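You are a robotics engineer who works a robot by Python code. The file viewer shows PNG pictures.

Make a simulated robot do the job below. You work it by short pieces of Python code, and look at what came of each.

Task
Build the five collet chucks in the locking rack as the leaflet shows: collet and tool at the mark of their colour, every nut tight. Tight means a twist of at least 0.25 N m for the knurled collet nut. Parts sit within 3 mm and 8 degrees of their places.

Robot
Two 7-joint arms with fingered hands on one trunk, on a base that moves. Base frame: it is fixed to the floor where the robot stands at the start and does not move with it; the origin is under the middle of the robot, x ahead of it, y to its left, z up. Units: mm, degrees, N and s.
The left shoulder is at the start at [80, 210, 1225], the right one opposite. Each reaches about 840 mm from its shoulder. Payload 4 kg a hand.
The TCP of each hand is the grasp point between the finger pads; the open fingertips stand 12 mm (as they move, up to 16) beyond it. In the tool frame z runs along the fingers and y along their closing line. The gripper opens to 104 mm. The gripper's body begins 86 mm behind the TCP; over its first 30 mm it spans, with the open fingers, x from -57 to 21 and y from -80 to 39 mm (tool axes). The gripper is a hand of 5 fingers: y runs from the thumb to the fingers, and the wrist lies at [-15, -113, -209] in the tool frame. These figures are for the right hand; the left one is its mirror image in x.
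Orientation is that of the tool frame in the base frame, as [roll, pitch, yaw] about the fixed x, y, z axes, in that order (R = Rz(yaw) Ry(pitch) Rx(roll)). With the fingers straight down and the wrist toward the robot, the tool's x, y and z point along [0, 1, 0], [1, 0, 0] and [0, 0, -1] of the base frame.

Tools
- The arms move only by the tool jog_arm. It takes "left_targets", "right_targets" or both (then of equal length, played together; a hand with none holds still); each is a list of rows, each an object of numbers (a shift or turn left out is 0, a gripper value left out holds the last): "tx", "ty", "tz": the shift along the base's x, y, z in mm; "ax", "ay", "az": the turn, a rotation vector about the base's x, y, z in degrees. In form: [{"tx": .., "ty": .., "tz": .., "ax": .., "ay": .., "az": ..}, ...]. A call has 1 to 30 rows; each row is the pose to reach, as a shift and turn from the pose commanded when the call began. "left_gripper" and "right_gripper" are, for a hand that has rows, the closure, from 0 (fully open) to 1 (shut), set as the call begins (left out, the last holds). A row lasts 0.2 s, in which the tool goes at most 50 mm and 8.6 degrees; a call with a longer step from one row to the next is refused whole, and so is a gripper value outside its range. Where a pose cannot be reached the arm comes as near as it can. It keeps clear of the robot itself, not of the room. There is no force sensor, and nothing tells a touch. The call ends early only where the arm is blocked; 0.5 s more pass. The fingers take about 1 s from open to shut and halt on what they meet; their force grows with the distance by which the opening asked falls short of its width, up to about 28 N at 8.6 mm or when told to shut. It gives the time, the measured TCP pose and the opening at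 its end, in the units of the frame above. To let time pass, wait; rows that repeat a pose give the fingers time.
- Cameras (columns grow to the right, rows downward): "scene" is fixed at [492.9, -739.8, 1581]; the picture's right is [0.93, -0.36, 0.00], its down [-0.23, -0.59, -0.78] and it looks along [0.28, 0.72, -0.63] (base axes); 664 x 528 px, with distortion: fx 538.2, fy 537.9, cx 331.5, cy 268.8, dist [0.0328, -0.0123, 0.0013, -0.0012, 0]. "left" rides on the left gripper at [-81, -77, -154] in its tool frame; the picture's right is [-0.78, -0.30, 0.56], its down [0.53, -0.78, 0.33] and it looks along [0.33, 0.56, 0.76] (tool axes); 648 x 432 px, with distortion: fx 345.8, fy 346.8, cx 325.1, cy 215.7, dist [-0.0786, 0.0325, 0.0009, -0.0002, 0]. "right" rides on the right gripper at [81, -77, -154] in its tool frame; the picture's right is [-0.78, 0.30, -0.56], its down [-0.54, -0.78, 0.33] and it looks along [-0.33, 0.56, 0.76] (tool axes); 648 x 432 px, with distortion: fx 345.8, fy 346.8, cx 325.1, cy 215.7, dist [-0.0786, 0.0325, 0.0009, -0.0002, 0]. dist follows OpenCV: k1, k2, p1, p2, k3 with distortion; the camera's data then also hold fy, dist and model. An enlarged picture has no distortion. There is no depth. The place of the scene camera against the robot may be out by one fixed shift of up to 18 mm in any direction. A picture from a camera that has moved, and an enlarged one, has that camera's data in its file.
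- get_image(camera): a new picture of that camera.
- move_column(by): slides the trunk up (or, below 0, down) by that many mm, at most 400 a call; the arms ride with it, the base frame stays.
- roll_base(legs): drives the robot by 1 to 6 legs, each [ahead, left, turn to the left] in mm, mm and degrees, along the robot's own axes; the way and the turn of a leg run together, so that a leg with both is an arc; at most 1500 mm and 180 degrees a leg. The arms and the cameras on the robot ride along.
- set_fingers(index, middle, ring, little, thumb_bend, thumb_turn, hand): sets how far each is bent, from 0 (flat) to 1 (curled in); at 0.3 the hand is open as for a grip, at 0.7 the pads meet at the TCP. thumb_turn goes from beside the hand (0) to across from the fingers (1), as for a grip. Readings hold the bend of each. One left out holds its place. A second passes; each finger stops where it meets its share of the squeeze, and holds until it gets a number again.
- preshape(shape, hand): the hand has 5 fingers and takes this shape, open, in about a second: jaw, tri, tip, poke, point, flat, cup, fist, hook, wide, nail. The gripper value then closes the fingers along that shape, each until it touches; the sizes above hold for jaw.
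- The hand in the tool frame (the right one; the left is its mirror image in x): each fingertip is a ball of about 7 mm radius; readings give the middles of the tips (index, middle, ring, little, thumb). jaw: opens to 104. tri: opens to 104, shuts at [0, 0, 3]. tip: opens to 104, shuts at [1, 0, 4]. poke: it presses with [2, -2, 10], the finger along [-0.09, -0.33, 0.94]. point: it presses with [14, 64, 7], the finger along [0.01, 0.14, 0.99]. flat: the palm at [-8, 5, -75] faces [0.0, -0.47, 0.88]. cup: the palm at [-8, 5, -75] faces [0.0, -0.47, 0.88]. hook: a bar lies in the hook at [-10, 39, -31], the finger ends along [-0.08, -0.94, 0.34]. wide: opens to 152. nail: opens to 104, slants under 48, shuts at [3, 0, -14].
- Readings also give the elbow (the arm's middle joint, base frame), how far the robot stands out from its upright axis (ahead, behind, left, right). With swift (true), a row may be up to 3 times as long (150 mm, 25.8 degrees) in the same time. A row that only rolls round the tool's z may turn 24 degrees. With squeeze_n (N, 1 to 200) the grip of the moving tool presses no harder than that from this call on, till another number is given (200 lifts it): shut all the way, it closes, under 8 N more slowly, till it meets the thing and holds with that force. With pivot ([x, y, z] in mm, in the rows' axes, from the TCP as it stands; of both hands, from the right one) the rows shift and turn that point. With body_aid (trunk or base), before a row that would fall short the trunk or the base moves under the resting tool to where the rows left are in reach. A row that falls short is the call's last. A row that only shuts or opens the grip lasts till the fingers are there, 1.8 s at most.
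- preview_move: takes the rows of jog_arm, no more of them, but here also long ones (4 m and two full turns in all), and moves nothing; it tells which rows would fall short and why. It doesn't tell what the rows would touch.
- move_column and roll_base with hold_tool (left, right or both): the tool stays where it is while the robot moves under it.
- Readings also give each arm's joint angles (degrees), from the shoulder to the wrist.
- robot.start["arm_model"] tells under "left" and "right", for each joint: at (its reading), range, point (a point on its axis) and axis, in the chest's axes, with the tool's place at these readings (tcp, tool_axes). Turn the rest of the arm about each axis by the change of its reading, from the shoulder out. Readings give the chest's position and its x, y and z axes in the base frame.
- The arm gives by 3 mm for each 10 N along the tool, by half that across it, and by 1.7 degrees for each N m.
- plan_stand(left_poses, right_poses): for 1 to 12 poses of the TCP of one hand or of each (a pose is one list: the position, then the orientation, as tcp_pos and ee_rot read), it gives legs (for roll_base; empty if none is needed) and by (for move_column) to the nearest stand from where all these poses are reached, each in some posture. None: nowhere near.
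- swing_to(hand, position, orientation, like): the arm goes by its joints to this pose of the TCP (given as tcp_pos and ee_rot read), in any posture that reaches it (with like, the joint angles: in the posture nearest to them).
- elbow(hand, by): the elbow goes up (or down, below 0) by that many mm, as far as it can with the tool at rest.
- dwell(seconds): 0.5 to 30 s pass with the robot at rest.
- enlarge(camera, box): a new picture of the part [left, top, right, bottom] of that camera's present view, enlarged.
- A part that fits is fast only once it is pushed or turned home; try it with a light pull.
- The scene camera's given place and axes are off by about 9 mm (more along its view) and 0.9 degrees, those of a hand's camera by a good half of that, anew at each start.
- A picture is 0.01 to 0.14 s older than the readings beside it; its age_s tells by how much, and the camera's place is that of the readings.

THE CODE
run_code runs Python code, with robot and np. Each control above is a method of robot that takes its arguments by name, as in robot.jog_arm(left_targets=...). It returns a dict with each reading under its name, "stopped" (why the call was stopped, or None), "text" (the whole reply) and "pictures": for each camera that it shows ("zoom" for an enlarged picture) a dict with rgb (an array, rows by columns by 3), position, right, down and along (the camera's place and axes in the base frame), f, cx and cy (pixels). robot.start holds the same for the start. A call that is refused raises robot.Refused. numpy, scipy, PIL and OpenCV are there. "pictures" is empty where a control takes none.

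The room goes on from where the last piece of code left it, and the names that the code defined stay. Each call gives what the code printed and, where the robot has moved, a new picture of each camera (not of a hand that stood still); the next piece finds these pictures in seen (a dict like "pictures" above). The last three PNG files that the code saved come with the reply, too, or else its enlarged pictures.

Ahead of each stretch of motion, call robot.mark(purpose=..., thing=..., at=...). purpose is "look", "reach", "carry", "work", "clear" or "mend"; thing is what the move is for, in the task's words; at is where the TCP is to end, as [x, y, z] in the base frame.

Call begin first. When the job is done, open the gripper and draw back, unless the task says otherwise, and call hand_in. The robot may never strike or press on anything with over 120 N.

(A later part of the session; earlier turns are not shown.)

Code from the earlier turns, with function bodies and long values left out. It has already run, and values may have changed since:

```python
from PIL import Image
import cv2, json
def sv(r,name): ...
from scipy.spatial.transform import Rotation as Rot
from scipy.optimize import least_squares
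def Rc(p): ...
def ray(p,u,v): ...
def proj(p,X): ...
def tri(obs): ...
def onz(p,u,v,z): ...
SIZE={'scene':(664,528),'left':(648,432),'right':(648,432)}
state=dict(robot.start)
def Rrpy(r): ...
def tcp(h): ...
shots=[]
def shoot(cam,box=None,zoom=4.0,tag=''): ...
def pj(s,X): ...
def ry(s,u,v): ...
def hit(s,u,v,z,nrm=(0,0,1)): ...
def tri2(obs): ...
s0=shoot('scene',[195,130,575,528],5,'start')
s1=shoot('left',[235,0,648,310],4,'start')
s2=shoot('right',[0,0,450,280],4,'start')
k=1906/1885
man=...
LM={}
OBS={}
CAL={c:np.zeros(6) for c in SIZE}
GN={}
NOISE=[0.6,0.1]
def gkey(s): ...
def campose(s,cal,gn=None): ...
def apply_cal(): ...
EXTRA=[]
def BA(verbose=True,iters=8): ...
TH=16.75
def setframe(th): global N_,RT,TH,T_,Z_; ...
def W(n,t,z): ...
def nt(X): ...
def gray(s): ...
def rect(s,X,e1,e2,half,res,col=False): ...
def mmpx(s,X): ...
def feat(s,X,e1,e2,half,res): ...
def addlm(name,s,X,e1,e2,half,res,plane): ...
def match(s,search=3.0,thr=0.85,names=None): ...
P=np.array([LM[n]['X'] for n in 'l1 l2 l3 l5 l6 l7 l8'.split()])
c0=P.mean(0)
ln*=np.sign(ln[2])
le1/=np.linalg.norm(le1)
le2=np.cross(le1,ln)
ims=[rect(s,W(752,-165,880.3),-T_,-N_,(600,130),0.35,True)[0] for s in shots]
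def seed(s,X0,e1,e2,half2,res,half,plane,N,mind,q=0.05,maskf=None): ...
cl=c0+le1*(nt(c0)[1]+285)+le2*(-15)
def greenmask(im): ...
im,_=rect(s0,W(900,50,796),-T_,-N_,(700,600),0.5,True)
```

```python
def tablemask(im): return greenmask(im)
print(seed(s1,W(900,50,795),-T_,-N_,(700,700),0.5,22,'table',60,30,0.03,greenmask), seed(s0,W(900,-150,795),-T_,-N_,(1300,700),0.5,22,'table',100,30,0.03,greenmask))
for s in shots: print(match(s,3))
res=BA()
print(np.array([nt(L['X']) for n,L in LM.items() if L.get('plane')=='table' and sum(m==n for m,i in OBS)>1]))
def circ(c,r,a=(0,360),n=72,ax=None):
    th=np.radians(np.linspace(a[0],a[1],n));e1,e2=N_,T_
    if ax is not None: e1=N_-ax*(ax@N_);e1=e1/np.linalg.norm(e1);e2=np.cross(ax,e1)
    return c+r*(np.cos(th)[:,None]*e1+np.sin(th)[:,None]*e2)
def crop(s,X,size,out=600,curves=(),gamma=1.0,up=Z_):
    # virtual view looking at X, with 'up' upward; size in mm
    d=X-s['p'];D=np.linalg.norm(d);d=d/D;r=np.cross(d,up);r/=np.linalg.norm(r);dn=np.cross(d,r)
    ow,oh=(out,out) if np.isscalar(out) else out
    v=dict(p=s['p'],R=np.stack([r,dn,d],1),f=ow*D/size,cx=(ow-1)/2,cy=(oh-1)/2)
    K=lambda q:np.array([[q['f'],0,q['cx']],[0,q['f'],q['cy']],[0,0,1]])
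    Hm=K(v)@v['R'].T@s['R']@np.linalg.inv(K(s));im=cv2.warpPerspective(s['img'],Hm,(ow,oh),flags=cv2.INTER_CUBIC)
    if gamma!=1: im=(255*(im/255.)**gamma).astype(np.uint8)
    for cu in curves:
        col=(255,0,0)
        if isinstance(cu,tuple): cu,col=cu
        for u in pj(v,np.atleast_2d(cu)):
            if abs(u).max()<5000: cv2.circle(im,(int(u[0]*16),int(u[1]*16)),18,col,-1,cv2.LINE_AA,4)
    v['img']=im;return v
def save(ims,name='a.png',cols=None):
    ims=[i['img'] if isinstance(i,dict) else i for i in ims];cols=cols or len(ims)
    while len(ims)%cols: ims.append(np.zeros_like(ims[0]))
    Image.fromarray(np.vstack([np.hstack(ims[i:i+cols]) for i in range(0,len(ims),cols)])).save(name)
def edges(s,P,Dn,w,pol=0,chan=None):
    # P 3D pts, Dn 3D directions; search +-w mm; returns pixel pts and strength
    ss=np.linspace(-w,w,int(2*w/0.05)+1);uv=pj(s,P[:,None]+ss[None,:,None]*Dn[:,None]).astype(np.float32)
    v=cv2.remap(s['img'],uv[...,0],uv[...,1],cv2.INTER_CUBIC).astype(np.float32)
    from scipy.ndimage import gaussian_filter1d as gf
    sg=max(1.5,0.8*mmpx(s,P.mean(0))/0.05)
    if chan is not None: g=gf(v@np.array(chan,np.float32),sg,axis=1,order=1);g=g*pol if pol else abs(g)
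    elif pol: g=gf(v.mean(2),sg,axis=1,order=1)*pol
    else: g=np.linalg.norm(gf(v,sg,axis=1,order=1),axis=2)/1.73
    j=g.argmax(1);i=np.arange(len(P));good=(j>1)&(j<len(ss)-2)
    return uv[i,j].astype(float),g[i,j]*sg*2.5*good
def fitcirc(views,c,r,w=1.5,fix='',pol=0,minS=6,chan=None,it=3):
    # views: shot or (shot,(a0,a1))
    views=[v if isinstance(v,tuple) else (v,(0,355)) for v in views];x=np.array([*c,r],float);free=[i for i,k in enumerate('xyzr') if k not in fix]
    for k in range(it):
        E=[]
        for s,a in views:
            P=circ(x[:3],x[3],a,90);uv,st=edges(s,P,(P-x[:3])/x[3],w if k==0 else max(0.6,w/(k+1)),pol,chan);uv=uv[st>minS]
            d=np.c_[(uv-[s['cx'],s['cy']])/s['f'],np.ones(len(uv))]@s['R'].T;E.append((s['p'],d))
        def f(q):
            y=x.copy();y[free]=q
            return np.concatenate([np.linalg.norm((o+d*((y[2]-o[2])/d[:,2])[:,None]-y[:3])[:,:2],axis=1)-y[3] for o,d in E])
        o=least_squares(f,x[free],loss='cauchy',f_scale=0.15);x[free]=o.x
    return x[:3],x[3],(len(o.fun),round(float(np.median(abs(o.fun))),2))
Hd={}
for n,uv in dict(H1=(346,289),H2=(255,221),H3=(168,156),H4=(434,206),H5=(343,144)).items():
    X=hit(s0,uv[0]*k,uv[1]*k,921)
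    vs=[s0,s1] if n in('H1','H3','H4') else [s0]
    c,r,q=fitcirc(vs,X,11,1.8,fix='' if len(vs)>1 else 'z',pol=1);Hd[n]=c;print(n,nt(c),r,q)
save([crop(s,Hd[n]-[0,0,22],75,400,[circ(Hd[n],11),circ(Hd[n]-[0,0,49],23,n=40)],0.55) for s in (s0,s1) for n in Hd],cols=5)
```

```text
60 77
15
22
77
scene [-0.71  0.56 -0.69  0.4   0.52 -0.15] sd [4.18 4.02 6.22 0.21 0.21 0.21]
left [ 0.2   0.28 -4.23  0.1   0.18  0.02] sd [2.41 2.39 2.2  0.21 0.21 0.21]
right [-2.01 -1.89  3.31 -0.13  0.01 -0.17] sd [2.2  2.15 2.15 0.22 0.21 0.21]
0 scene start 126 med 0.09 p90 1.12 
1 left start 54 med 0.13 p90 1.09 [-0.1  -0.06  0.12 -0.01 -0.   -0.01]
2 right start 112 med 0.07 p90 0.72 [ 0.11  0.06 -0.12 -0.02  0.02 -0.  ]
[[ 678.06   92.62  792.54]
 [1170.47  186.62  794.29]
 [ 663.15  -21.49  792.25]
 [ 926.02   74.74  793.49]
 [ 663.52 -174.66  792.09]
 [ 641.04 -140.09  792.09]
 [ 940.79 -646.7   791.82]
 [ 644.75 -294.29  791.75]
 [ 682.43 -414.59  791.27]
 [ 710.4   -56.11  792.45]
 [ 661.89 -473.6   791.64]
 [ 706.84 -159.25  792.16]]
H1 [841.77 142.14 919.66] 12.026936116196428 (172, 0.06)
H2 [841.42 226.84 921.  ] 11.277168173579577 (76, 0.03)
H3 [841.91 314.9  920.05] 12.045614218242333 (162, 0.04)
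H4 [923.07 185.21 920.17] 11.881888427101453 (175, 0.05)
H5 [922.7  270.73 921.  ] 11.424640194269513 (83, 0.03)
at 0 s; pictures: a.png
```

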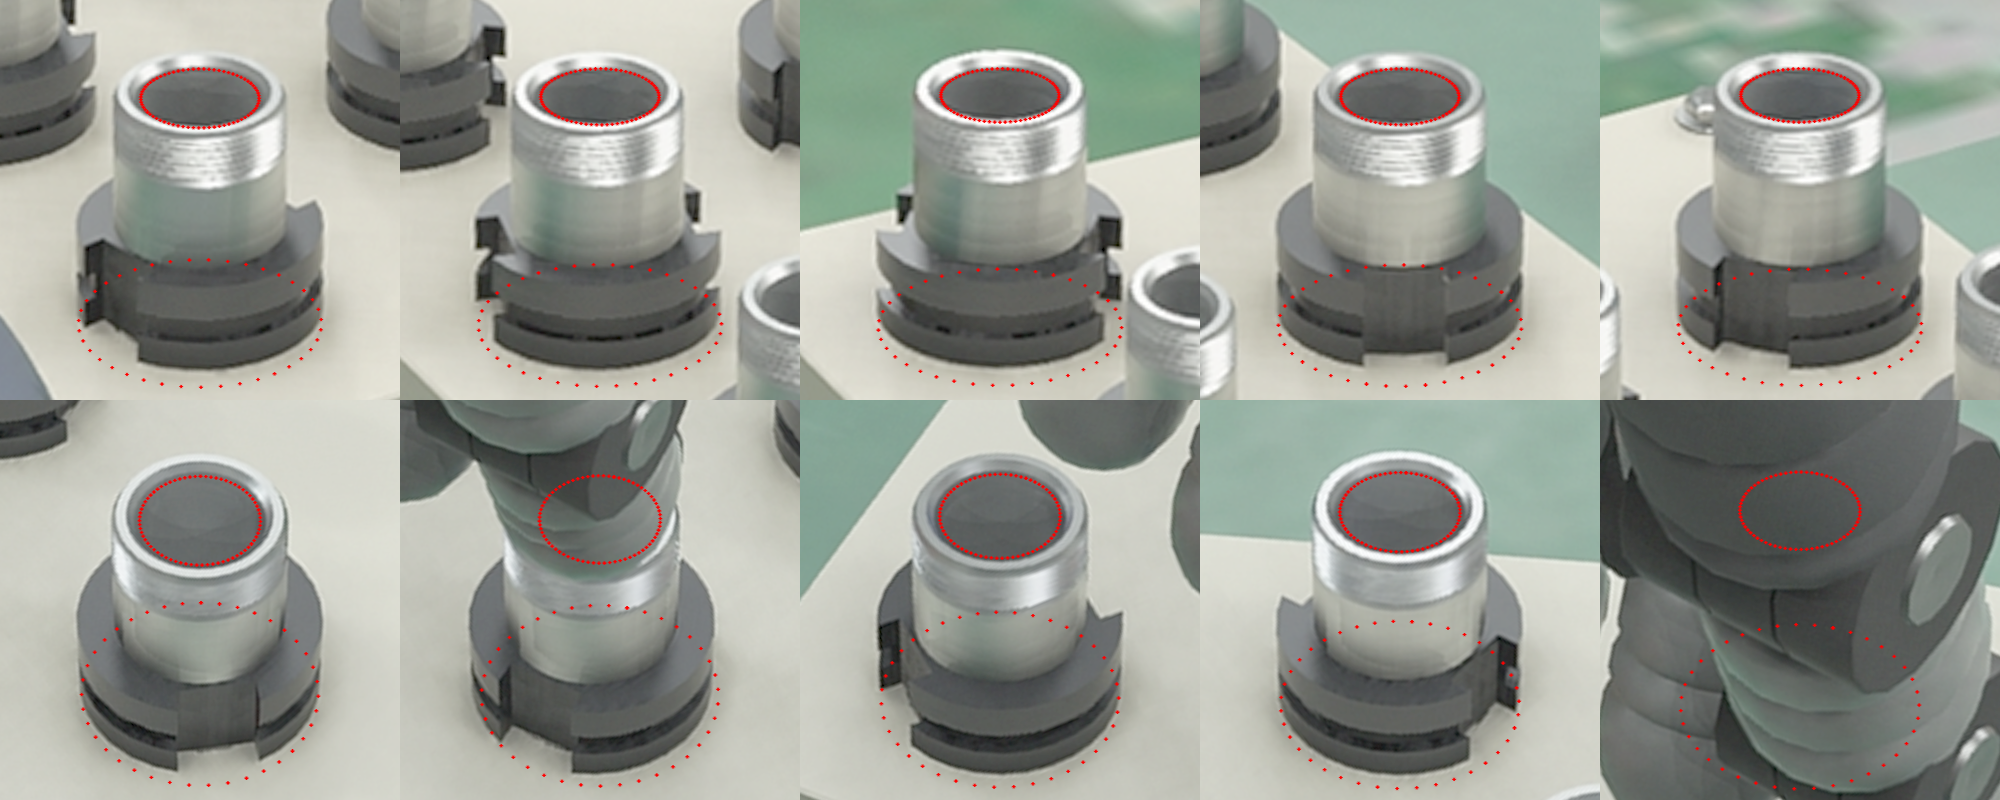

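```python
for n in('H2','H5'):
    d=Hd[n]-s0['p'];Hd[n]=s0['p']+d*(920.2-s0['p'][2])/d[2]
cor={(0,'H1'):[(138,360),(85,325)],(0,'H2'):[(97,338),(78,297)],(0,'H3'):[(302,338),(321,297)],(0,'H4'):[(163,365),(247,362)],(0,'H5'):[(190,366),(118,348)],
(1,'H1'):[(177,370),(259,359)],(1,'H2'):[(172,371),(102,338)],(1,'H3'):[(112,340),(84,288)],(1,'H4'):[(269,347),(316,308)]}
for (i,n),pts in cor.items():
    v=crop(shots[i],Hd[n]-[0,0,22],75,400);P=[nt(hit(v,*u,875)-Hd[n])[:2] for u in pts];a=[np.degrees(np.arctan2(p[1],p[0]))%360 for p in P]
    print(i,n,nt(Hd[n]),np.round(a,1),[round(np.linalg.norm(p),1) for p in P],'slot yaw',round((np.mean(a)+90)%180-90,1))
AM=robot.start['arm_model']
def rodr(a,t):
    K=np.array([[0,-a[2],a[1]],[a[2],0,-a[0]],[-a[1],a[0],0]]);return np.eye(3)+np.sin(t)*K+(1-np.cos(t))*K@K
MD={h:dict(q0=np.array(AM[h]['at']),rg=np.array(AM[h]['range']),pt=np.array(AM[h]['point']),ax=np.array([np.array(a)/np.linalg.norm(a) for a in AM[h]['axis']]),tcp=np.array(AM[h]['tcp']),R=np.array(AM[h]['tool_axes']).T) for h in AM}
def fk(h,q):
    m=MD[h];R=np.eye(3);p=np.zeros(3);pts=[];axs=[]
    for i in range(7):
        pts.append(R@m['pt'][i]+p);axs.append(R@m['ax'][i]);Ri=rodr(m['ax'][i],np.radians(q[i]-m['q0'][i]));p=p+R@(m['pt'][i]-Ri@m['pt'][i]);R=R@Ri
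    return R@m['tcp']+p,R@m['R'],np.array(pts),np.array(axs)
def ik(h,P,R,q,it=60,mid=0.02):
    m=MD[h];q=np.array(q,float);lo,hi=m['rg'][:,0]+2,m['rg'][:,1]-2
    for k in range(it):
        p,Rr,pts,axs=fk(h,q);e=np.r_[P-p,200*Rot.from_matrix(R@Rr.T).as_rotvec()]
        if k>4 and np.linalg.norm(e)<0.1: break
        J=np.r_[np.cross(axs,p-pts).T,200*axs.T];w=np.ones(7)
        for _ in range(2):
            Jw=J*w;Ji=Jw.T@np.linalg.inv(Jw@Jw.T+30*np.eye(6));u=(q-(lo+hi)/2)/((hi-lo)/2);g=-mid*u**5*5*(k<it-15)
            dq=np.degrees(w*(Ji@e)+w*((np.eye(7)-Ji@Jw)@g));w=np.where(((q<=lo)&(dq<0))|((q>=hi)&(dq>0)),0,w)
        dq*=min(1,15/abs(dq).max());q=np.clip(q+dq,lo,hi)
    p,Rr,pts,_=fk(h,q);return q,np.linalg.norm(np.r_[P-p,200*Rot.from_matrix(R@Rr.T).as_rotvec()]),pts
RD=np.array([[0,1,0],[1,0,0],[0,0,-1.]])
def Rz(a): return rodr(Z_,np.radians(a))
def Rh(yaw,tilt=0,side=0):  # world tool orientation: yaw from table normal; tilt>0 = fingers lean forward
    return Rz(TH+yaw)@rodr(np.array([0,-1.,0]),np.radians(tilt))@rodr(np.array([1.,0,0]),np.radians(side))@RD
def reach(h,stand,P,R,q=None):
    n,t,hd,z=stand;C=W(n,t,z);Rb=Rz(TH+hd)
    if q is None: q=[0,40,0,90,0,-70,0]
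    q,e,pts=ik(h,Rb.T@(P-C),Rb.T@R,q);return q,e,nt(pts@Rb.T+C)
for zc in (1225,1300,1380,1450):
  for nb in (280,340):
    st=(nb,-165,0,zc);print(st)
    for h,nm,P in [('left','H3',W(841,315,910)),('left','H5',W(923,271,910)),('left','H5up',W(923,271,1010)),('left','T1',W(750,-4,920)),('left','T5',W(750,-321,920)),('left','T5up',W(750,-321,1020)),('right','T1',W(750,-4,950)),('right','T3',W(750,-162,950)),('right','cg',W(724,-664,830)),('right','ty',W(815,-664,880))]:
        ok=[y for y in range(-120,121,15) if reach(h,st,P,Rh(y))[1]<1];print('  ',h,nm,(ok[0],ok[-1],len(ok)) if ok else None,end=';')
    print()
```

```text
0 H1 [841.77 142.14 919.66] [210.3 170.1] [np.float64(23.5), np.float64(23.0)] slot yaw 10.2
0 H2 [842.13 228.15 920.2 ] [183.  142.4] [np.float64(22.5), np.float64(23.3)] slot yaw -17.3
0 H3 [841.91 314.9  920.05] [301.5 343.8] [np.float64(22.6), np.float64(23.4)] slot yaw -37.4
0 H4 [923.07 185.21 920.17] [220.  260.4] [np.float64(22.9), np.float64(22.5)] slot yaw 60.2
0 H5 [923.51 272.09 920.2 ] [234.8 195. ] [np.float64(22.6), np.float64(21.8)] slot yaw 34.9
1 H1 [841.77 142.14 919.66] [170.  209.6] [np.float64(23.2), np.float64(23.1)] slot yaw 9.8
1 H2 [842.13 228.15 920.2 ] [180.8 141.8] [np.float64(23.1), np.float64(23.5)] slot yaw -18.7
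1 H3 [841.91 314.9  920.05] [157.4 119.2] [np.float64(22.2), np.float64(22.3)] slot yaw -41.7
1 H4 [923.07 185.21 920.17] [225.4 262.1] [np.float64(20.6), np.float64(22.9)] slot yaw 63.8
(280, -165, 0, 1225)
   left H3 (-60, 120, 13);   left H5 (-45, 90, 10);   left H5up (-45, 105, 11);   left T1 (-120, 120, 17);   left T5 (-120, 75, 14);   left T5up (-120, 75, 14);   right T1 (-75, 120, 14);   right T3 (-120, 120, 17);   right cg (-120, 105, 16);   right ty (-120, 60, 13);
(340, -165, 0, 1225)
   left H3 (-90, 120, 15);   left H5 (-60, 120, 13);   left H5up (-75, 120, 14);   left T1 (-120, 120, 17);   left T5 (-120, 90, 15);   left T5up (-120, 90, 15);   right T1 (-90, 120, 15);   right T3 (-120, 120, 17);   right cg (-120, 120, 17);   right ty (-120, 90, 15);
(280, -165, 0, 1300)
   left H3 (-45, 120, 12);   left H5 (-30, 90, 9);   left H5up (-45, 105, 11);   left T1 (-120, 120, 17);   left T5 (-120, 60, 13);   left T5up (-120, 75, 14);   right T1 (-60, 120, 13);   right T3 (-120, 120, 17);   right cg (-120, 75, 14);   right ty (-120, 45, 12);
(340, -165, 0, 1300)
   left H3 (-75, 120, 14);   left H5 (-60, 120, 13);   left H5up (-60, 120, 13);   left T1 (-120, 120, 17);   left T5 (-120, 90, 15);   left T5up (-120, 105, 16);   right T1 (-90, 120, 15);   right T3 (-120, 120, 17);   right cg (-120, 120, 17);   right ty (-120, 75, 14);
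(280, -165, 0, 1380)
   left H3 (-30, 105, 10);   left H5 (-15, 75, 7);   left H5up (-30, 90, 9);   left T1 (-120, 120, 17);   left T5 (-120, 45, 12);   left T5up (-120, 60, 13);   right T1 (-45, 120, 12);   right T3 (-120, 120, 17);   right cg (-120, 45, 12);   right ty (-105, 30, 10);
(340, -165, 0, 1380)
   left H3 (-60, 120, 13);   left H5 (-30, 105, 10);   left H5up (-60, 120, 13);   left T1 (-120, 120, 17);   left T5 (-120, 60, 13);   left T5up (-120, 90, 15);   right T1 (-60, 120, 13);   right T3 (-120, 120, 17);   right cg (-120, 60, 13);   right ty (-120, 45, 12);
(280, -165, 0, 1450)
   left H3 (-15, 90, 8);   left H5 (30, 30, 1);   left H5up (-15, 75, 7);   left T1 (-120, 120, 17);   left T5 (-90, 30, 9);   left T5up (-120, 45, 12);   right T1 (-30, 105, 10);   right T3 (-105, 120, 16);   right cg (-105, 15, 9);   right ty (-90, 0, 7);
(340, -165, 0, 1450)
   left H3 (-30, 120, 11);   left H5 (-15, 75, 7);   left H5up (-45, 105, 11);   left T1 (-120, 120, 17);   left T5 (-120, 45, 12);   left T5up (-120, 75, 14);   right T1 (-45, 120, 12);   right T3 (-120, 120, 17);   right cg (-120, 30, 11);   right ty (-120, 30, 11);
at 0 s; pictures: none, as the robot has not moved
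```

```python
def upd(r):
    for kk,v in r.items():
        if kk not in('pictures','text'): state[kk]=v
    if r.get('stopped'): print('STOPPED:',r['stopped'])
    return r
def yawof(R):
    M=Rz(-TH)@R@RD.T;return Rot.from_matrix(M).as_euler('ZYX',degrees=True)
def show(h=None):
    for hh in ([h] if h else ['left','right']):
        P,R=tcp(hh);print(hh,'ntz',nt(P),'ypr',yawof(R),'open',state[hh+'_opening'],'q',state[hh+'_joint angles'],'elbow',nt(state[hh+'_elbow']))
def base():
    x,y,hd=state['robot x, y, heading'];return np.r_[nt([x,y,0])[:2],hd-TH,state['chest position'][2]]
def leg(n,t,hd=0,frm=None):
    x,y,h0=state['robot x, y, heading'] if frm is None else (*W(frm[0],frm[1],0)[:2],frm[2]+TH)
    d=(Rz(-h0)@(W(n,t,0)-[x,y,0]))[:2];th=np.radians(TH+hd-h0)
    if abs(th)>1e-3: d=np.linalg.solve(np.array([[np.sin(th),np.cos(th)-1],[1-np.cos(th),np.sin(th)]])/th,d)
    return [float(d[0]),float(d[1]),float(np.degrees(th))]
robot.mark(purpose='reach',thing='first chuck holder',at=W(842,142,1050).tolist())
r=upd(robot.move_column(by=95));
r=upd(robot.roll_base(legs=[leg(330,-165)]));print(r['text']);show();print(base())
```

```text
t: 5.1
left_tcp_pos: [740.4, 413.3, 1249.7]
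left_ee_rot: [-180.0, 0.2, 106.6]
left_opening: 103.9
left_shape: jaw
left_bend: [0.3, 0.3, 0.3, 0.3, 0.3, 0.97]
left_fingertips: [[-6.6, 57.8, 2.9], [11.4, 59.6, 4.2], [27.5, 60.0, 0.6], [42.9, 56.7, -18.6], [0.0, -58.9, 1.9]]
left_joint angles: [47.6, 68.1, -25.0, 97.6, 46.4, -115.6, 8.0]
left_elbow: [493.0, 406.8, 1192.8]
right_tcp_pos: [965.8, -22.8, 1201.3]
right_ee_rot: [-179.9, 0.1, 106.8]
right_opening: 103.7
right_shape: jaw
right_bend: [0.3, 0.3, 0.3, 0.3, 0.3, 0.97]
right_fingertips: [[6.1, 58.3, 2.7], [-11.6, 59.0, 3.9], [-27.5, 59.2, 0.2], [-43.0, 56.8, -19.1], [-0.5, -59.0, 2.4]]
right_joint angles: [2.1, 60.8, -16.0, 87.6, 8.1, -110.1, 15.8]
right_elbow: [748.2, -183.4, 1154.9]
trunk travel left (down, up): [-695.0, 145.0]
robot x, y, heading: [367.1, -65.8, 16.6]
stands out: [663.0, 270.0, 485.0, 279.0]
chest position: [369.0, -62.2, 1320.2]
chest axes: [[0.9583, 0.2859, -0.0033], [-0.2859, 0.9583, -0.0007], [0.003, 0.0016, 1.0]]
left ntz [ 828.1   182.38 1249.7 ] ypr [-0.15  0.   -0.2 ] open 103.9 q [47.6, 68.1, -25.0, 97.6, 46.4, -115.6, 8.0] elbow [ 589.32  247.46 1192.8 ]
right ntz [ 918.25 -300.17 1201.3 ] ypr [ 0.05  0.1  -0.1 ] open 103.7 q [2.1, 60.8, -16.0, 87.6, 8.1, -110.1, 15.8] elbow [ 663.6  -391.25 1154.9 ]
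[ 332.56 -168.81   -0.15 1320.2 ]
at 5 s; pictures: scene, right, left
```

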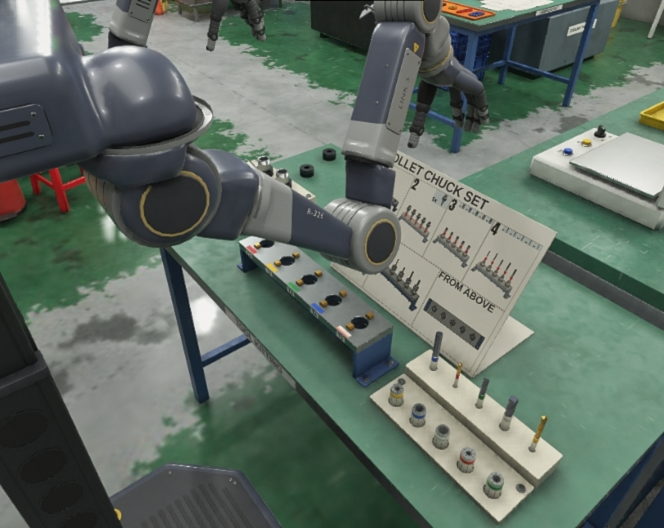

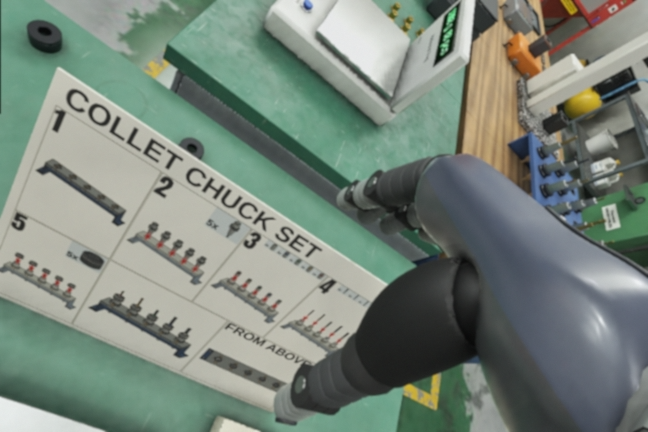

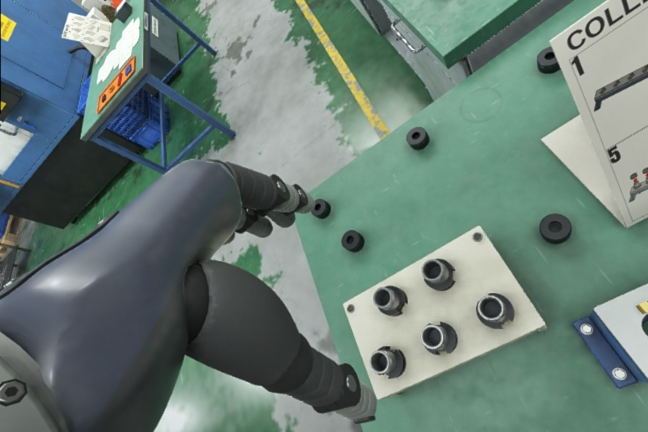

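```python
s3=shoot('left',[300,0,648,410],4,'stand'); s4=shoot('right',[0,0,420,400],3,'stand'); s5=shoot('scene',[225,225,400,350],6,'stand')
for h,s in (('left',s3),('right',s4)): print(s['tR'].T@(s['p0']-s['tp']),(s['tR'].T@s['R0']).T.round(4).tolist())
apply_cal()
print(seed(s3,W(1000,100,792.5),-T_,-N_,(800,700),0.5,22,'table',120,28,0.03,greenmask))
for s in shots: print(match(s,5),end=' ')
res=BA()
for s in shots: print(match(s,2),end=' ')
res=BA()
save([s3],'a.png');save([s5],'b.png')
```

```text
[ -79.83  -76.02 -155.12] [[-0.7756, -0.2967, 0.5572], [0.5349, -0.7776, 0.3305], [0.3352, 0.5544, 0.7618]]
[  82.2   -77.95 -153.81] [[-0.777, 0.2942, -0.5565], [-0.5325, -0.7787, 0.3318], [-0.3357, 0.5542, 0.7617]]
59
16 21 78 2 5 19 scene [-3.28 -1.61  5.7   0.36  0.52 -0.11] sd [3.64 3.62 5.05 0.19 0.17 0.2 ]
left [ 1.42 -1.3  -4.    0.16  0.29  0.04] sd [2.2  2.04 2.09 0.19 0.2  0.18]
right [-2.15 -2.13  2.61 -0.16  0.03 -0.14] sd [2.18 2.11 2.12 0.21 0.2  0.16]
0 scene start 127 med 0.10 p90 1.17 
1 left start 56 med 0.11 p90 1.12 [-0.08 -0.09  0.09 -0.01  0.01 -0.02]
2 right start 113 med 0.06 p90 0.89 [ 0.02 -0.04 -0.19 -0.06  0.05 -0.01]
3 left stand 6 med 0.01 p90 0.02 [ 0.03 -0.03  0.02 -0.01 -0.01  0.  ]
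4 right stand 5 med 0.01 p90 0.03 [ 0.05  0.14  0.09  0.04 -0.02  0.01]
5 scene stand 17 med 0.14 p90 0.83 
16 23 80 4 5 20 scene [-4.76 -2.07  9.31  0.43  0.52 -0.14] sd [3.54 3.41 4.12 0.18 0.16 0.18]
left [ 2.48 -2.2  -4.36  0.16  0.23  0.03] sd [1.91 1.98 2.06 0.18 0.18 0.17]
right [-2.41 -2.14  2.17 -0.12  0.03 -0.11] sd [2.18 2.11 2.1  0.19 0.2  0.15]
0 scene start 129 med 0.10 p90 1.17 
1 left start 57 med 0.14 p90 1.09 [-0.21 -0.16  0.15  0.01 -0.01 -0.02]
2 right start 115 med 0.07 p90 0.90 [ 0.03  0.01 -0.15 -0.05  0.03 -0.01]
3 left stand 9 med 0.17 p90 0.87 [ 0.15  0.02 -0.04 -0.02  0.01  0.01]
4 right stand 5 med 0.11 p90 0.40 [ 0.03  0.09  0.06  0.03 -0.01  0.  ]
5 scene stand 17 med 0.14 p90 0.87
at 5 s; pictures: a.png, b.png
```

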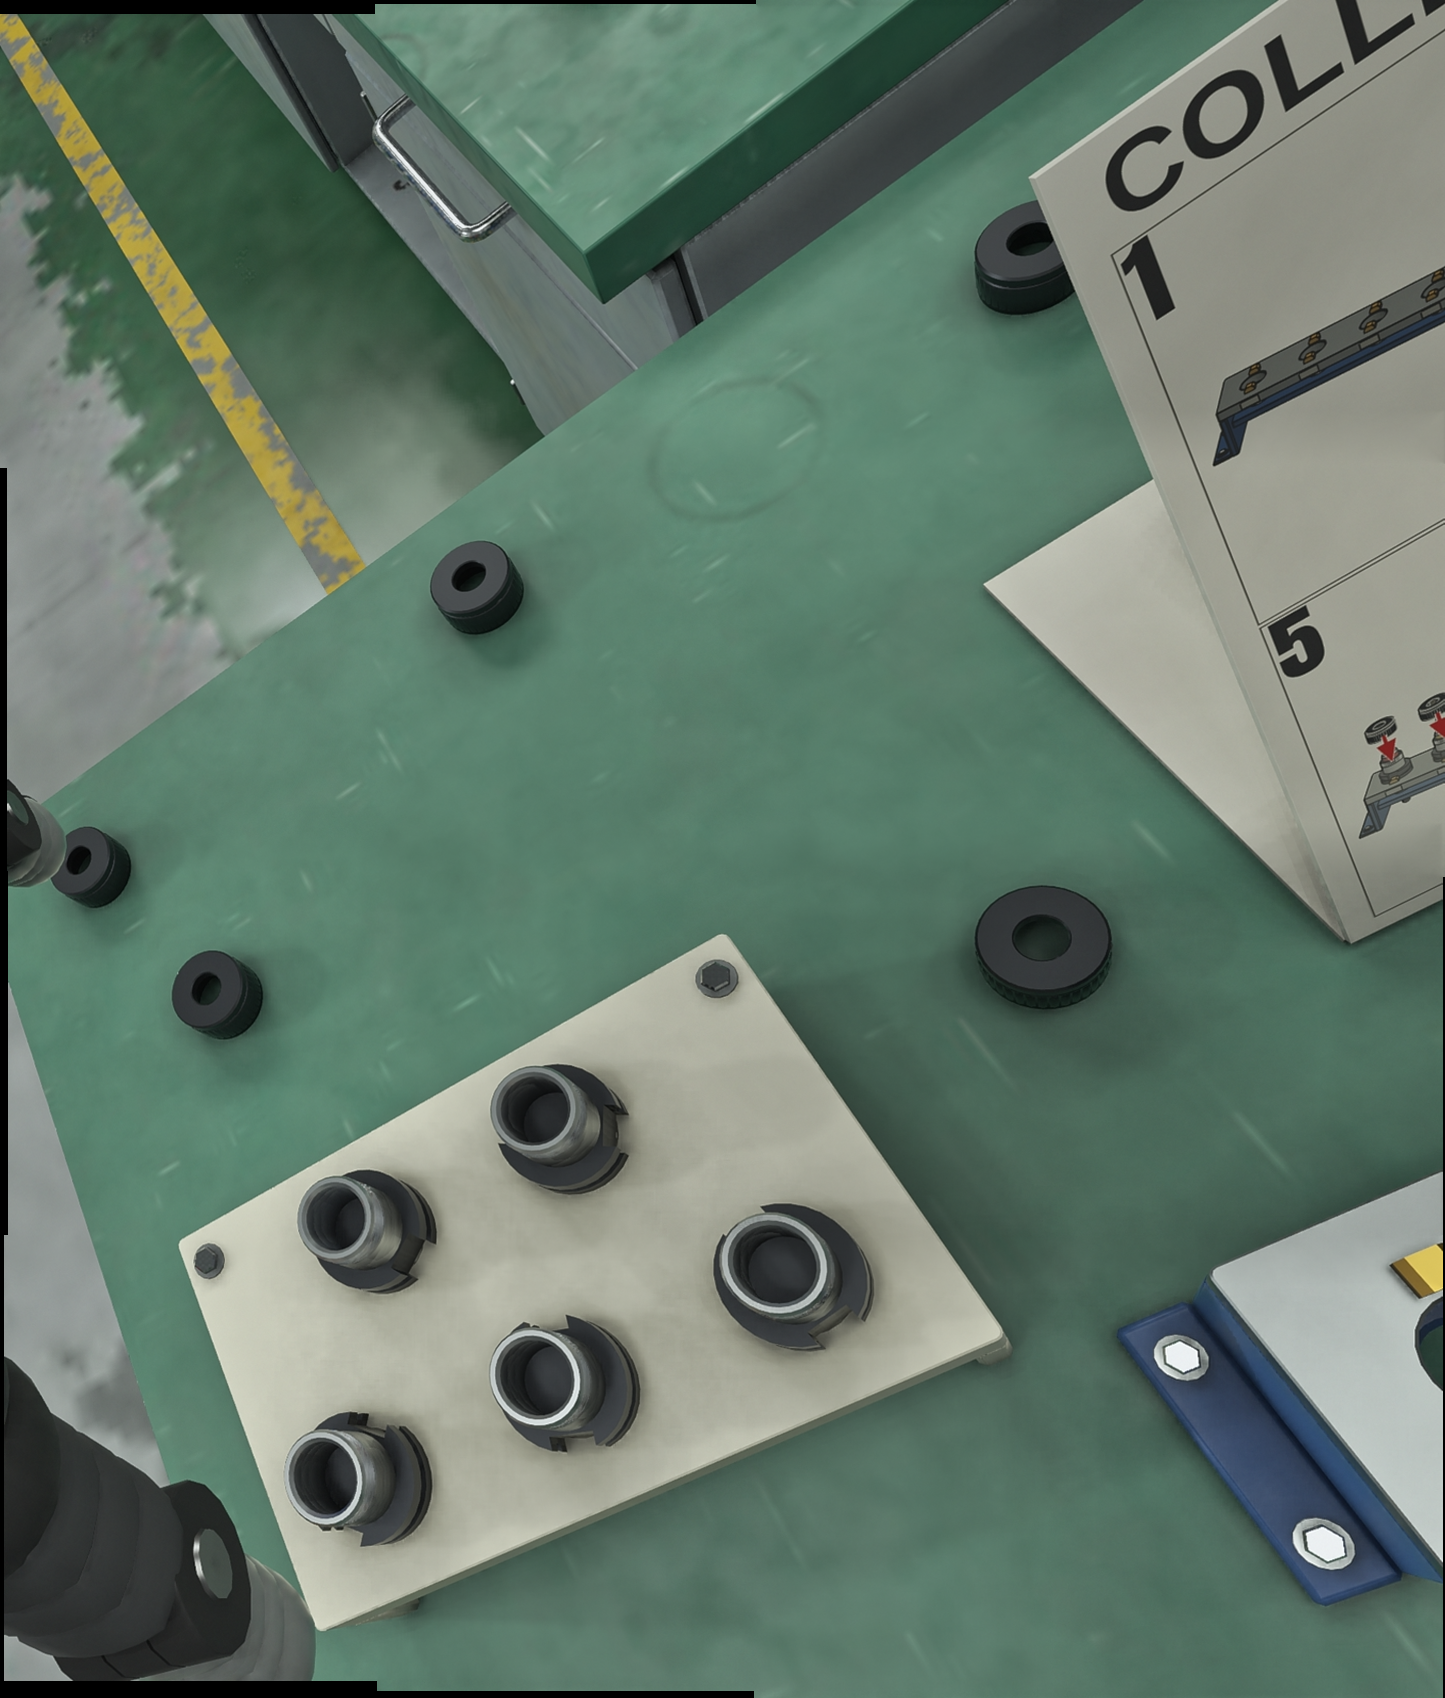

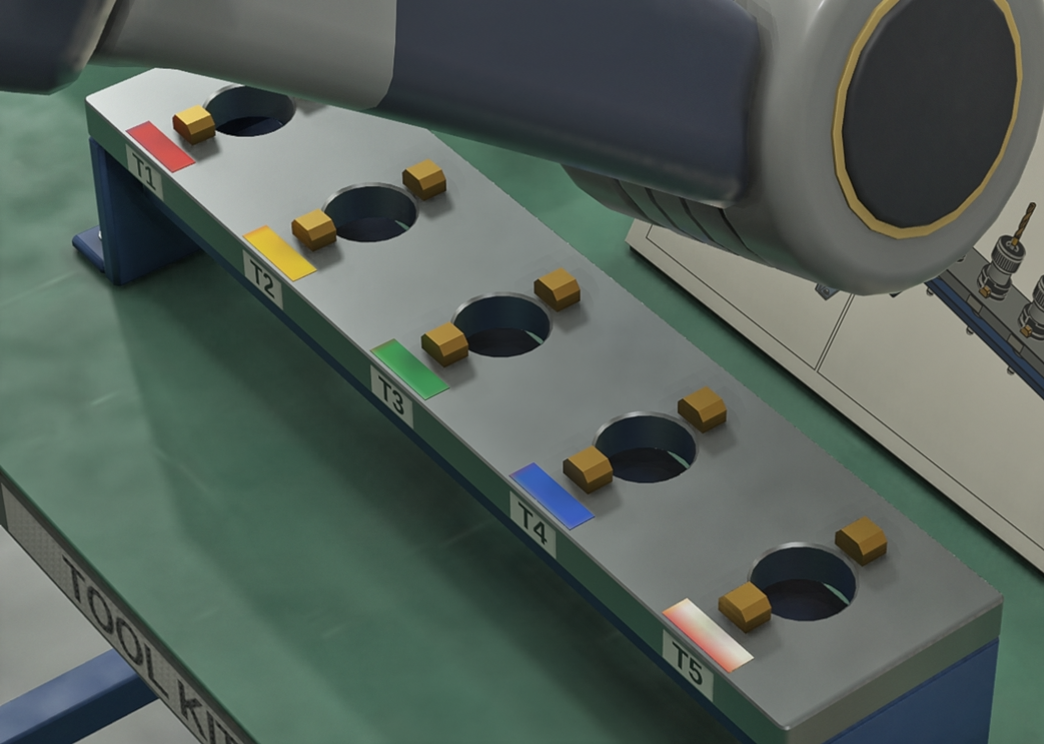

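```python
def flat(x,X,li,gi,nc):
    J=[];r=[]
    for pl,sg in(('table',0.35),('rack',0.25)):
        ids=[j for n,j in li.items() if LM[n].get('plane')==pl]
        if len(ids)<2: continue
        zm=np.median(X[ids,2]);j0=ids[int(np.argmin(abs(X[ids,2]-zm)))]
        for j in ids:
            w=1/sg/np.sqrt(1+((X[j,2]-zm)/sg/3)**2)
            d={nc+3*jj+2:-w/len(ids) for jj in ids};d[nc+3*j+2]+=w;J.append(d);r.append(w*(X[j,2]-X[ids,2].mean()))
    return J,r
EXTRA[:]=[flat]
PL={}
def replane():
    cnt={}
    for (n,i) in OBS: cnt.setdefault(n,set()).add(gkey(shots[i]))
    for pl in('leaf','table','rack','rackf'):
        ns=[n for n,L in LM.items() if L.get('plane')==pl];P=np.array([LM[n]['X'] for n in ns if len(cnt[n])>1]);c=P.mean(0)
        nr=np.linalg.svd(P-c)[2][2] if pl=='leaf' else (N_ if pl=='rackf' else Z_)
        d=float(np.median(P@nr));PL[pl]=(nr,d)
        for n in ns:
            if len(cnt[n])<2: L=LM[n];o=OBS[(n,L['ref'])];L['X']=hit(shots[L['ref']],o[0],o[1],d,nr)
def prune(res,lim=3.5):
    c=0
    for kk,v in res.items():
        if v>lim*OBS[kk][2] and LM[kk[0]].get('ref')!=kk[1]: del OBS[kk];c+=1
    return c
def register(ss,search=5,verbose=True):
    apply_cal();replane();a=[match(s,search) for s in ss];res=BA(False,5);prune(res);replane()
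    b=[match(s,2) for s in ss];res=BA(False,4);c=prune(res);res=BA(verbose,3);replane();print('matched',a,b,'pruned',c,'table z %.2f rack z %.2f'%(PL['table'][1],PL['rack'][1]))
register(shots)
for i,P in enumerate([(766,1266),(535,1376),(325,1477),(536,1111),(338,1219)]): print(nt(hit(s3,*P,921)))
```

```text
scene [-5.33 -4.66  7.51  0.18  0.57 -0.  ] sd [3.21 2.38 3.22 0.03 0.1  0.08]
left [ 3.2  -3.41 -3.53  0.11  0.46  0.06] sd [1.79 1.73 1.91 0.1  0.1  0.11]
right [-1.67 -2.01  2.18 -0.37  0.13 -0.19] sd [2.08 2.04 2.04 0.1  0.09 0.11]
0 scene start 157 med 0.11 p90 0.85 
1 left start 65 med 0.24 p90 1.04 [-0.44 -0.2   0.74  0.   -0.03 -0.03]
2 right start 114 med 0.08 p90 0.90 [ 0.09 -0.14 -0.02 -0.03  0.01 -0.01]
3 left stand 27 med 0.12 p90 0.42 [ 0.42  0.1  -0.66 -0.03  0.04  0.01]
4 right stand 98 med 0.04 p90 0.11 [-0.05  0.2  -0.06 -0.02  0.02 -0.  ]
5 scene stand 17 med 0.14 p90 0.27 
matched [16, 22, 78, 20, 96, 19] [16, 24, 80, 22, 98, 21] pruned 3 table z 799.42 rack z 885.71
[836.58 138.34 921.  ]
[836.8  221.46 921.  ]
[836.73 306.73 921.  ]
[915.93 178.11 921.  ]
[916.31 263.18 921.  ]
at 5 s; pictures: none, as the robot has not moved
```

```python
from scipy.spatial.transform import Slerp
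CMD={h:list(tcp(h)) for h in('left','right')}
def rv(R): return np.degrees(Rot.from_matrix(R).as_rotvec())
def path(P0,R0,wps,acc=16.,wmax=7.5,nrows=None):
    # wps: (P,R,vmax mm/row,blend mm)
    pts=[(np.array(P0),R0,0,0)]+[(np.array(w[0],float),w[1],w[2] if len(w)>2 else 45,w[3] if len(w)>3 else 0) for w in wps]
    V=np.array([np.r_[p[0],rv(p[1]@R0.T)*45/wmax] for p in pts]);L=lambda d:np.maximum(np.linalg.norm(d[...,:3],axis=-1),np.linalg.norm(d[...,3:],axis=-1))
    S=[V[0]];vm=[pts[1][2]];cur=V[0]
    for i in range(1,len(V)):
        b=pts[i][3] if i<len(V)-1 else 0;l0=L(V[i]-V[i-1])
        if b>0:
            l1=L(V[i+1]-V[i]);A=V[i]+(V[i-1]-V[i])*min(b/l0,.5 if i>1 else .9);B=V[i]+(V[i+1]-V[i])*min(b/l1,.5 if i<len(V)-2 else .9)
        else: A=B=V[i]
        for u in np.linspace(0,1,60)[1:]: S.append(cur+(A-cur)*u);vm.append(pts[i][2])
        if b>0:
            for u in np.linspace(0,1,40)[1:]: S.append((1-u)**2*A+2*u*(1-u)*V[i]+u*u*B);vm.append(min(pts[i][2],pts[i+1][2]) if False else (pts[i][2]*(1-u)+pts[i+1][2]*u))
        cur=B
    S=np.array(S);ds=L(np.diff(S,axis=0))+1e-9;v=np.array(vm,float);v[0]=min(v[0],acc*.5);v[-1]=min(v[-1],acc*.25)
    for i in range(1,len(v)): v[i]=min(v[i],np.sqrt(v[i-1]**2+2*acc*ds[i-1]))
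    for i in range(len(v)-2,-1,-1): v[i]=min(v[i],np.sqrt(v[i+1]**2+2*acc*ds[i]))
    T=np.r_[0,np.cumsum(ds/((v[1:]+v[:-1])/2))];n=max(nrows or 0,int(np.ceil(T[-1]-1e-6)),1);tt=np.linspace(0,T[-1],n+1)[1:]
    O=np.stack([np.interp(tt,T,S[:,j]) for j in range(6)],1);O[:,:3]-=P0;O[:,3:]*=wmax/45;return O
def torows(O): return [dict(zip(('tx','ty','tz','ax','ay','az'),map(lambda x:round(float(x),3),o))) for o in O]
LOG=[]
def go(left=None,right=None,lg=None,rg=None,sq=None,preview=False,quiet=False,hold=0,minrows=None,**kw):
    ws={h:w for h,w in(('left',left),('right',right)) if w is not None}
    n=max([len(path(*CMD[h],w,**kw)) for h,w in ws.items()]+[minrows or 0]);Os={h:path(*CMD[h],w,nrows=n,**kw) for h,w in ws.items()}
    if hold: Os={h:np.vstack([O]+[O[-1:]]*hold) for h,O in Os.items()}
    a={h+'_targets':torows(O) for h,O in Os.items()}
    if preview: r=robot.preview_move(**a);print(n,r['text']);return r
    if lg is not None: a['left_gripper']=lg
    if rg is not None: a['right_gripper']=rg
    if sq is not None: a['squeeze_n']=sq
    return jog(a,Os,quiet)
def jog(a,Os,quiet=False):
    r=upd(robot.jog_arm(**a))
    for h,O in Os.items():
        CMD[h]=[CMD[h][0]+O[-1,:3],Rot.from_rotvec(np.radians(O[-1,3:])).as_matrix()@CMD[h][1]];P,R=tcp(h)
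        LOG.append((h,state['t'],CMD[h][0].copy(),CMD[h][1].copy(),P,R,state[h+'_opening']))
        if not quiet: print(h,'rows',len(O),'t',state['t'],'ntz',nt(P),'ypr',yawof(R),'err',nt(P-CMD[h][0]),nt(rv(R@CMD[h][1].T)),'open',state[h+'_opening'],'q',state[h+'_joint angles'])
    first=r['text'].split('\n')[0]
    if not first.startswith('t:'): print('NOTE:',r['text'][:400])
    return r
def grip(h,g,sq=None,n=1,quiet=False):
    O=np.zeros((n,6));a={h+'_targets':torows(O),h+'_gripper':g}
    if sq is not None: a['squeeze_n']=sq
    r=jog(a,{h:O},quiet)
    if not quiet: print('  tips',state[h+'_fingertips'],state[h+'_bend'])
    return r
wl=[(W(916,178,985),Rh(25))];wr=[(W(800,-480,1130),Rh(0),45,80),(W(735,-600,985),Rh(-5))]
go(wl,wr,preview=True)
robot.mark(purpose='reach',thing='chuck holder',at=wl[-1][0].tolist())
r=upd(robot.preshape(shape='tri',hand='left'));print(state['left_fingertips'],state['left_bend'])
r=go(wl,wr,lg=0.4);print(r['text'])
```

```text
12 every row is in reach
left fingertips at the last pose, as now bent (base frame): [[872.0, 467.0, 983.0], [861.0, 481.0, 982.0], [851.0, 494.0, 986.0], [839.0, 503.0, 1005.0], [781.0, 394.0, 984.0]]
right fingertips at the last pose, as now bent (base frame): [[930.0, -346.0, 983.0], [935.0, -363.0, 982.0], [938.0, -379.0, 986.0], [939.0, -394.0, 1005.0], [817.0, -376.0, 984.0]]
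[[-8.4, 57.7, 2.4], [9.0, 59.0, 4.0], [24.5, -7.1, -51.8], [37.2, -9.5, -56.0], [0.0, -58.9, 1.9]] [0.31, 0.3, 0.93, 0.92, 0.3, 0.97]
left rows 12 t 9.6 ntz [914.56 177.14 986.7 ] ypr [25.05  0.1   0.3 ] err [-1.44 -0.86  1.7 ] [0.23 0.22 0.05] open 62.3 q [45.9, 40.0, -49.0, 83.0, 11.7, -77.0, 30.5]
right rows 12 t 9.6 ntz [ 734.83 -600.45  985.4 ] ypr [-5.05 -0.1   0.1 ] err [-0.17 -0.45  0.4 ] [ 0.09 -0.11 -0.05] open 103.9 q [45.3, 15.3, 3.1, 105.3, 24.0, -91.7, -36.5]
t: 9.6
left_tcp_pos: [824.7, 433.2, 986.7]
left_ee_rot: [-179.9, -0.3, 131.8]
left_opening: 62.3
left_shape: tri
left_bend: [0.46, 0.46, 0.95, 0.96, 0.46, 0.99]
left_fingertips: [[-9.6, 38.4, 3.8], [9.6, 38.0, 4.2], [24.9, -7.0, -54.7], [35.9, -9.0, -61.9], [0.1, -39.1, 3.1]]
left_joint angles: [45.9, 40.0, -49.0, 83.0, 11.7, -77.0, 30.5]
left_elbow: [452.5, 329.0, 1085.5]
right_tcp_pos: [876.7, -363.2, 985.4]
right_ee_rot: [179.9, -0.1, 101.7]
right_opening: 103.9
right_shape: jaw
right_bend: [0.3, 0.3, 0.3, 0.3, 0.3, 0.97]
right_fingertips: [[6.1, 58.3, 2.7], [-11.6, 59.0, 3.9], [-27.5, 59.2, 0.2], [-43.0, 56.8, -19.1], [-0.5, -59.0, 2.4]]
right_joint angles: [45.3, 15.3, 3.1, 105.3, 24.0, -91.7, -36.5]
right_elbow: [555.8, -272.1, 1024.0]
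left joints allow a turn about the tool's z of: [120.0, -110.0]
right joints allow a turn about the tool's z of: [230.0, -180.0]
trunk travel left (down, up): [-695.0, 145.0]
robot x, y, heading: [367.1, -65.8, 16.6]
stands out: [645.0, 270.0, 416.0, 497.0]
chest position: [366.8, -64.1, 1319.9]
chest axes: [[0.9582, 0.2859, -0.0021], [-0.2859, 0.9582, 0.0], [0.002, 0.0007, 1.0]]
at 10 s; pictures: scene, right, left
```

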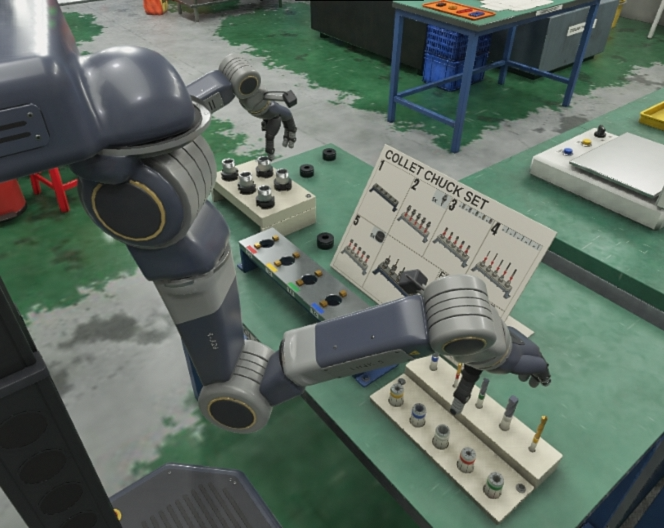

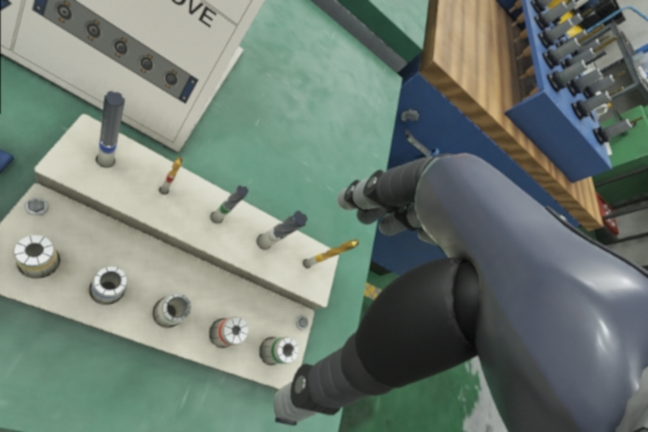

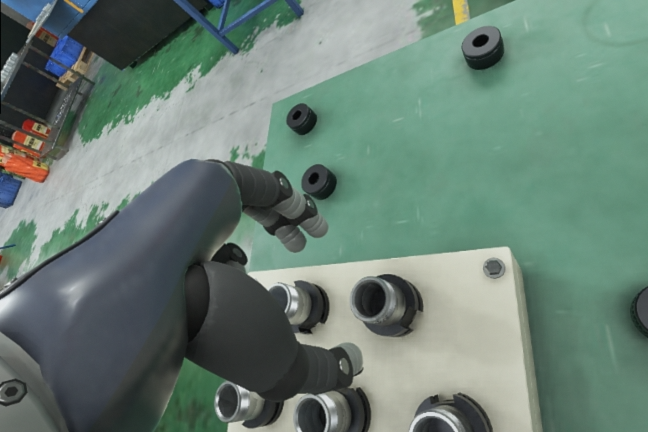

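```python
s6=shoot('left',[200,0,648,432],3,'overH4'); s7=shoot('right',[0,0,400,420],3,'tray'); s8=shoot('scene',[205,100,316,230],6,'overH4')
for h,s in (('left',s6),('right',s7)): print(s['tR'].T@(s['p0']-s['tp']),rv(s['tR'].T@s['R0']))
apply_cal()
print(seed(s6,W(1050,100,PL['table'][1]),-T_,-N_,(800,500),0.5,22,'table',120,28,0.03,greenmask),seed(s7,W(900,-600,PL['table'][1]),-T_,-N_,(500,700),0.5,22,'table',80,28,0.03,greenmask))
register(shots)
save([s6],'a.png');save([s7],'b.png');save([s8],'c.png')
```

```text
[ -81.32  -77.05 -153.09] [ -38.72  -38.59 -143.62]
[  80.86  -78.22 -155.1 ] [-38.66  38.73 143.66]
23 57
scene [-0.59 -7.   10.58  0.19  0.46 -0.11] sd [2.47 2.01 2.44 0.03 0.08 0.06]
left [ 1.62 -5.52 -1.68  0.06  0.42 -0.06] sd [1.5  1.36 1.74 0.08 0.08 0.09]
right [-1.49 -5.18  3.86 -0.28  0.07 -0.33] sd [1.72 1.68 1.85 0.08 0.07 0.09]
0 scene start 165 med 0.12 p90 0.84 
1 left start 72 med 0.24 p90 1.03 [-0.37 -0.35  0.76  0.01 -0.02 -0.  ]
2 right start 115 med 0.08 p90 0.81 [ 0.7  -0.07  0.28 -0.02 -0.03 -0.03]
3 left stand 36 med 0.15 p90 0.36 [ 0.34 -0.27 -0.68 -0.02  0.06  0.04]
4 right stand 99 med 0.05 p90 0.11 [ 0.33  0.27  0.29 -0.02 -0.01 -0.02]
5 scene stand 17 med 0.12 p90 0.33 
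6 left overH4 18 med 0.17 p90 0.48 [-0.17  0.54  0.01 -0.02 -0.04 -0.03]
7 right tray 21 med 0.09 p90 0.24 [-0.85 -0.16 -0.66 -0.01  0.07  0.04]
matched [16, 22, 81, 21, 96, 19, 17, 19, 0] [16, 24, 82, 23, 99, 22, 19, 18, 1] pruned 6 table z 800.29 rack z 886.46
at 10 s; pictures: a.png, b.png, c.png
```

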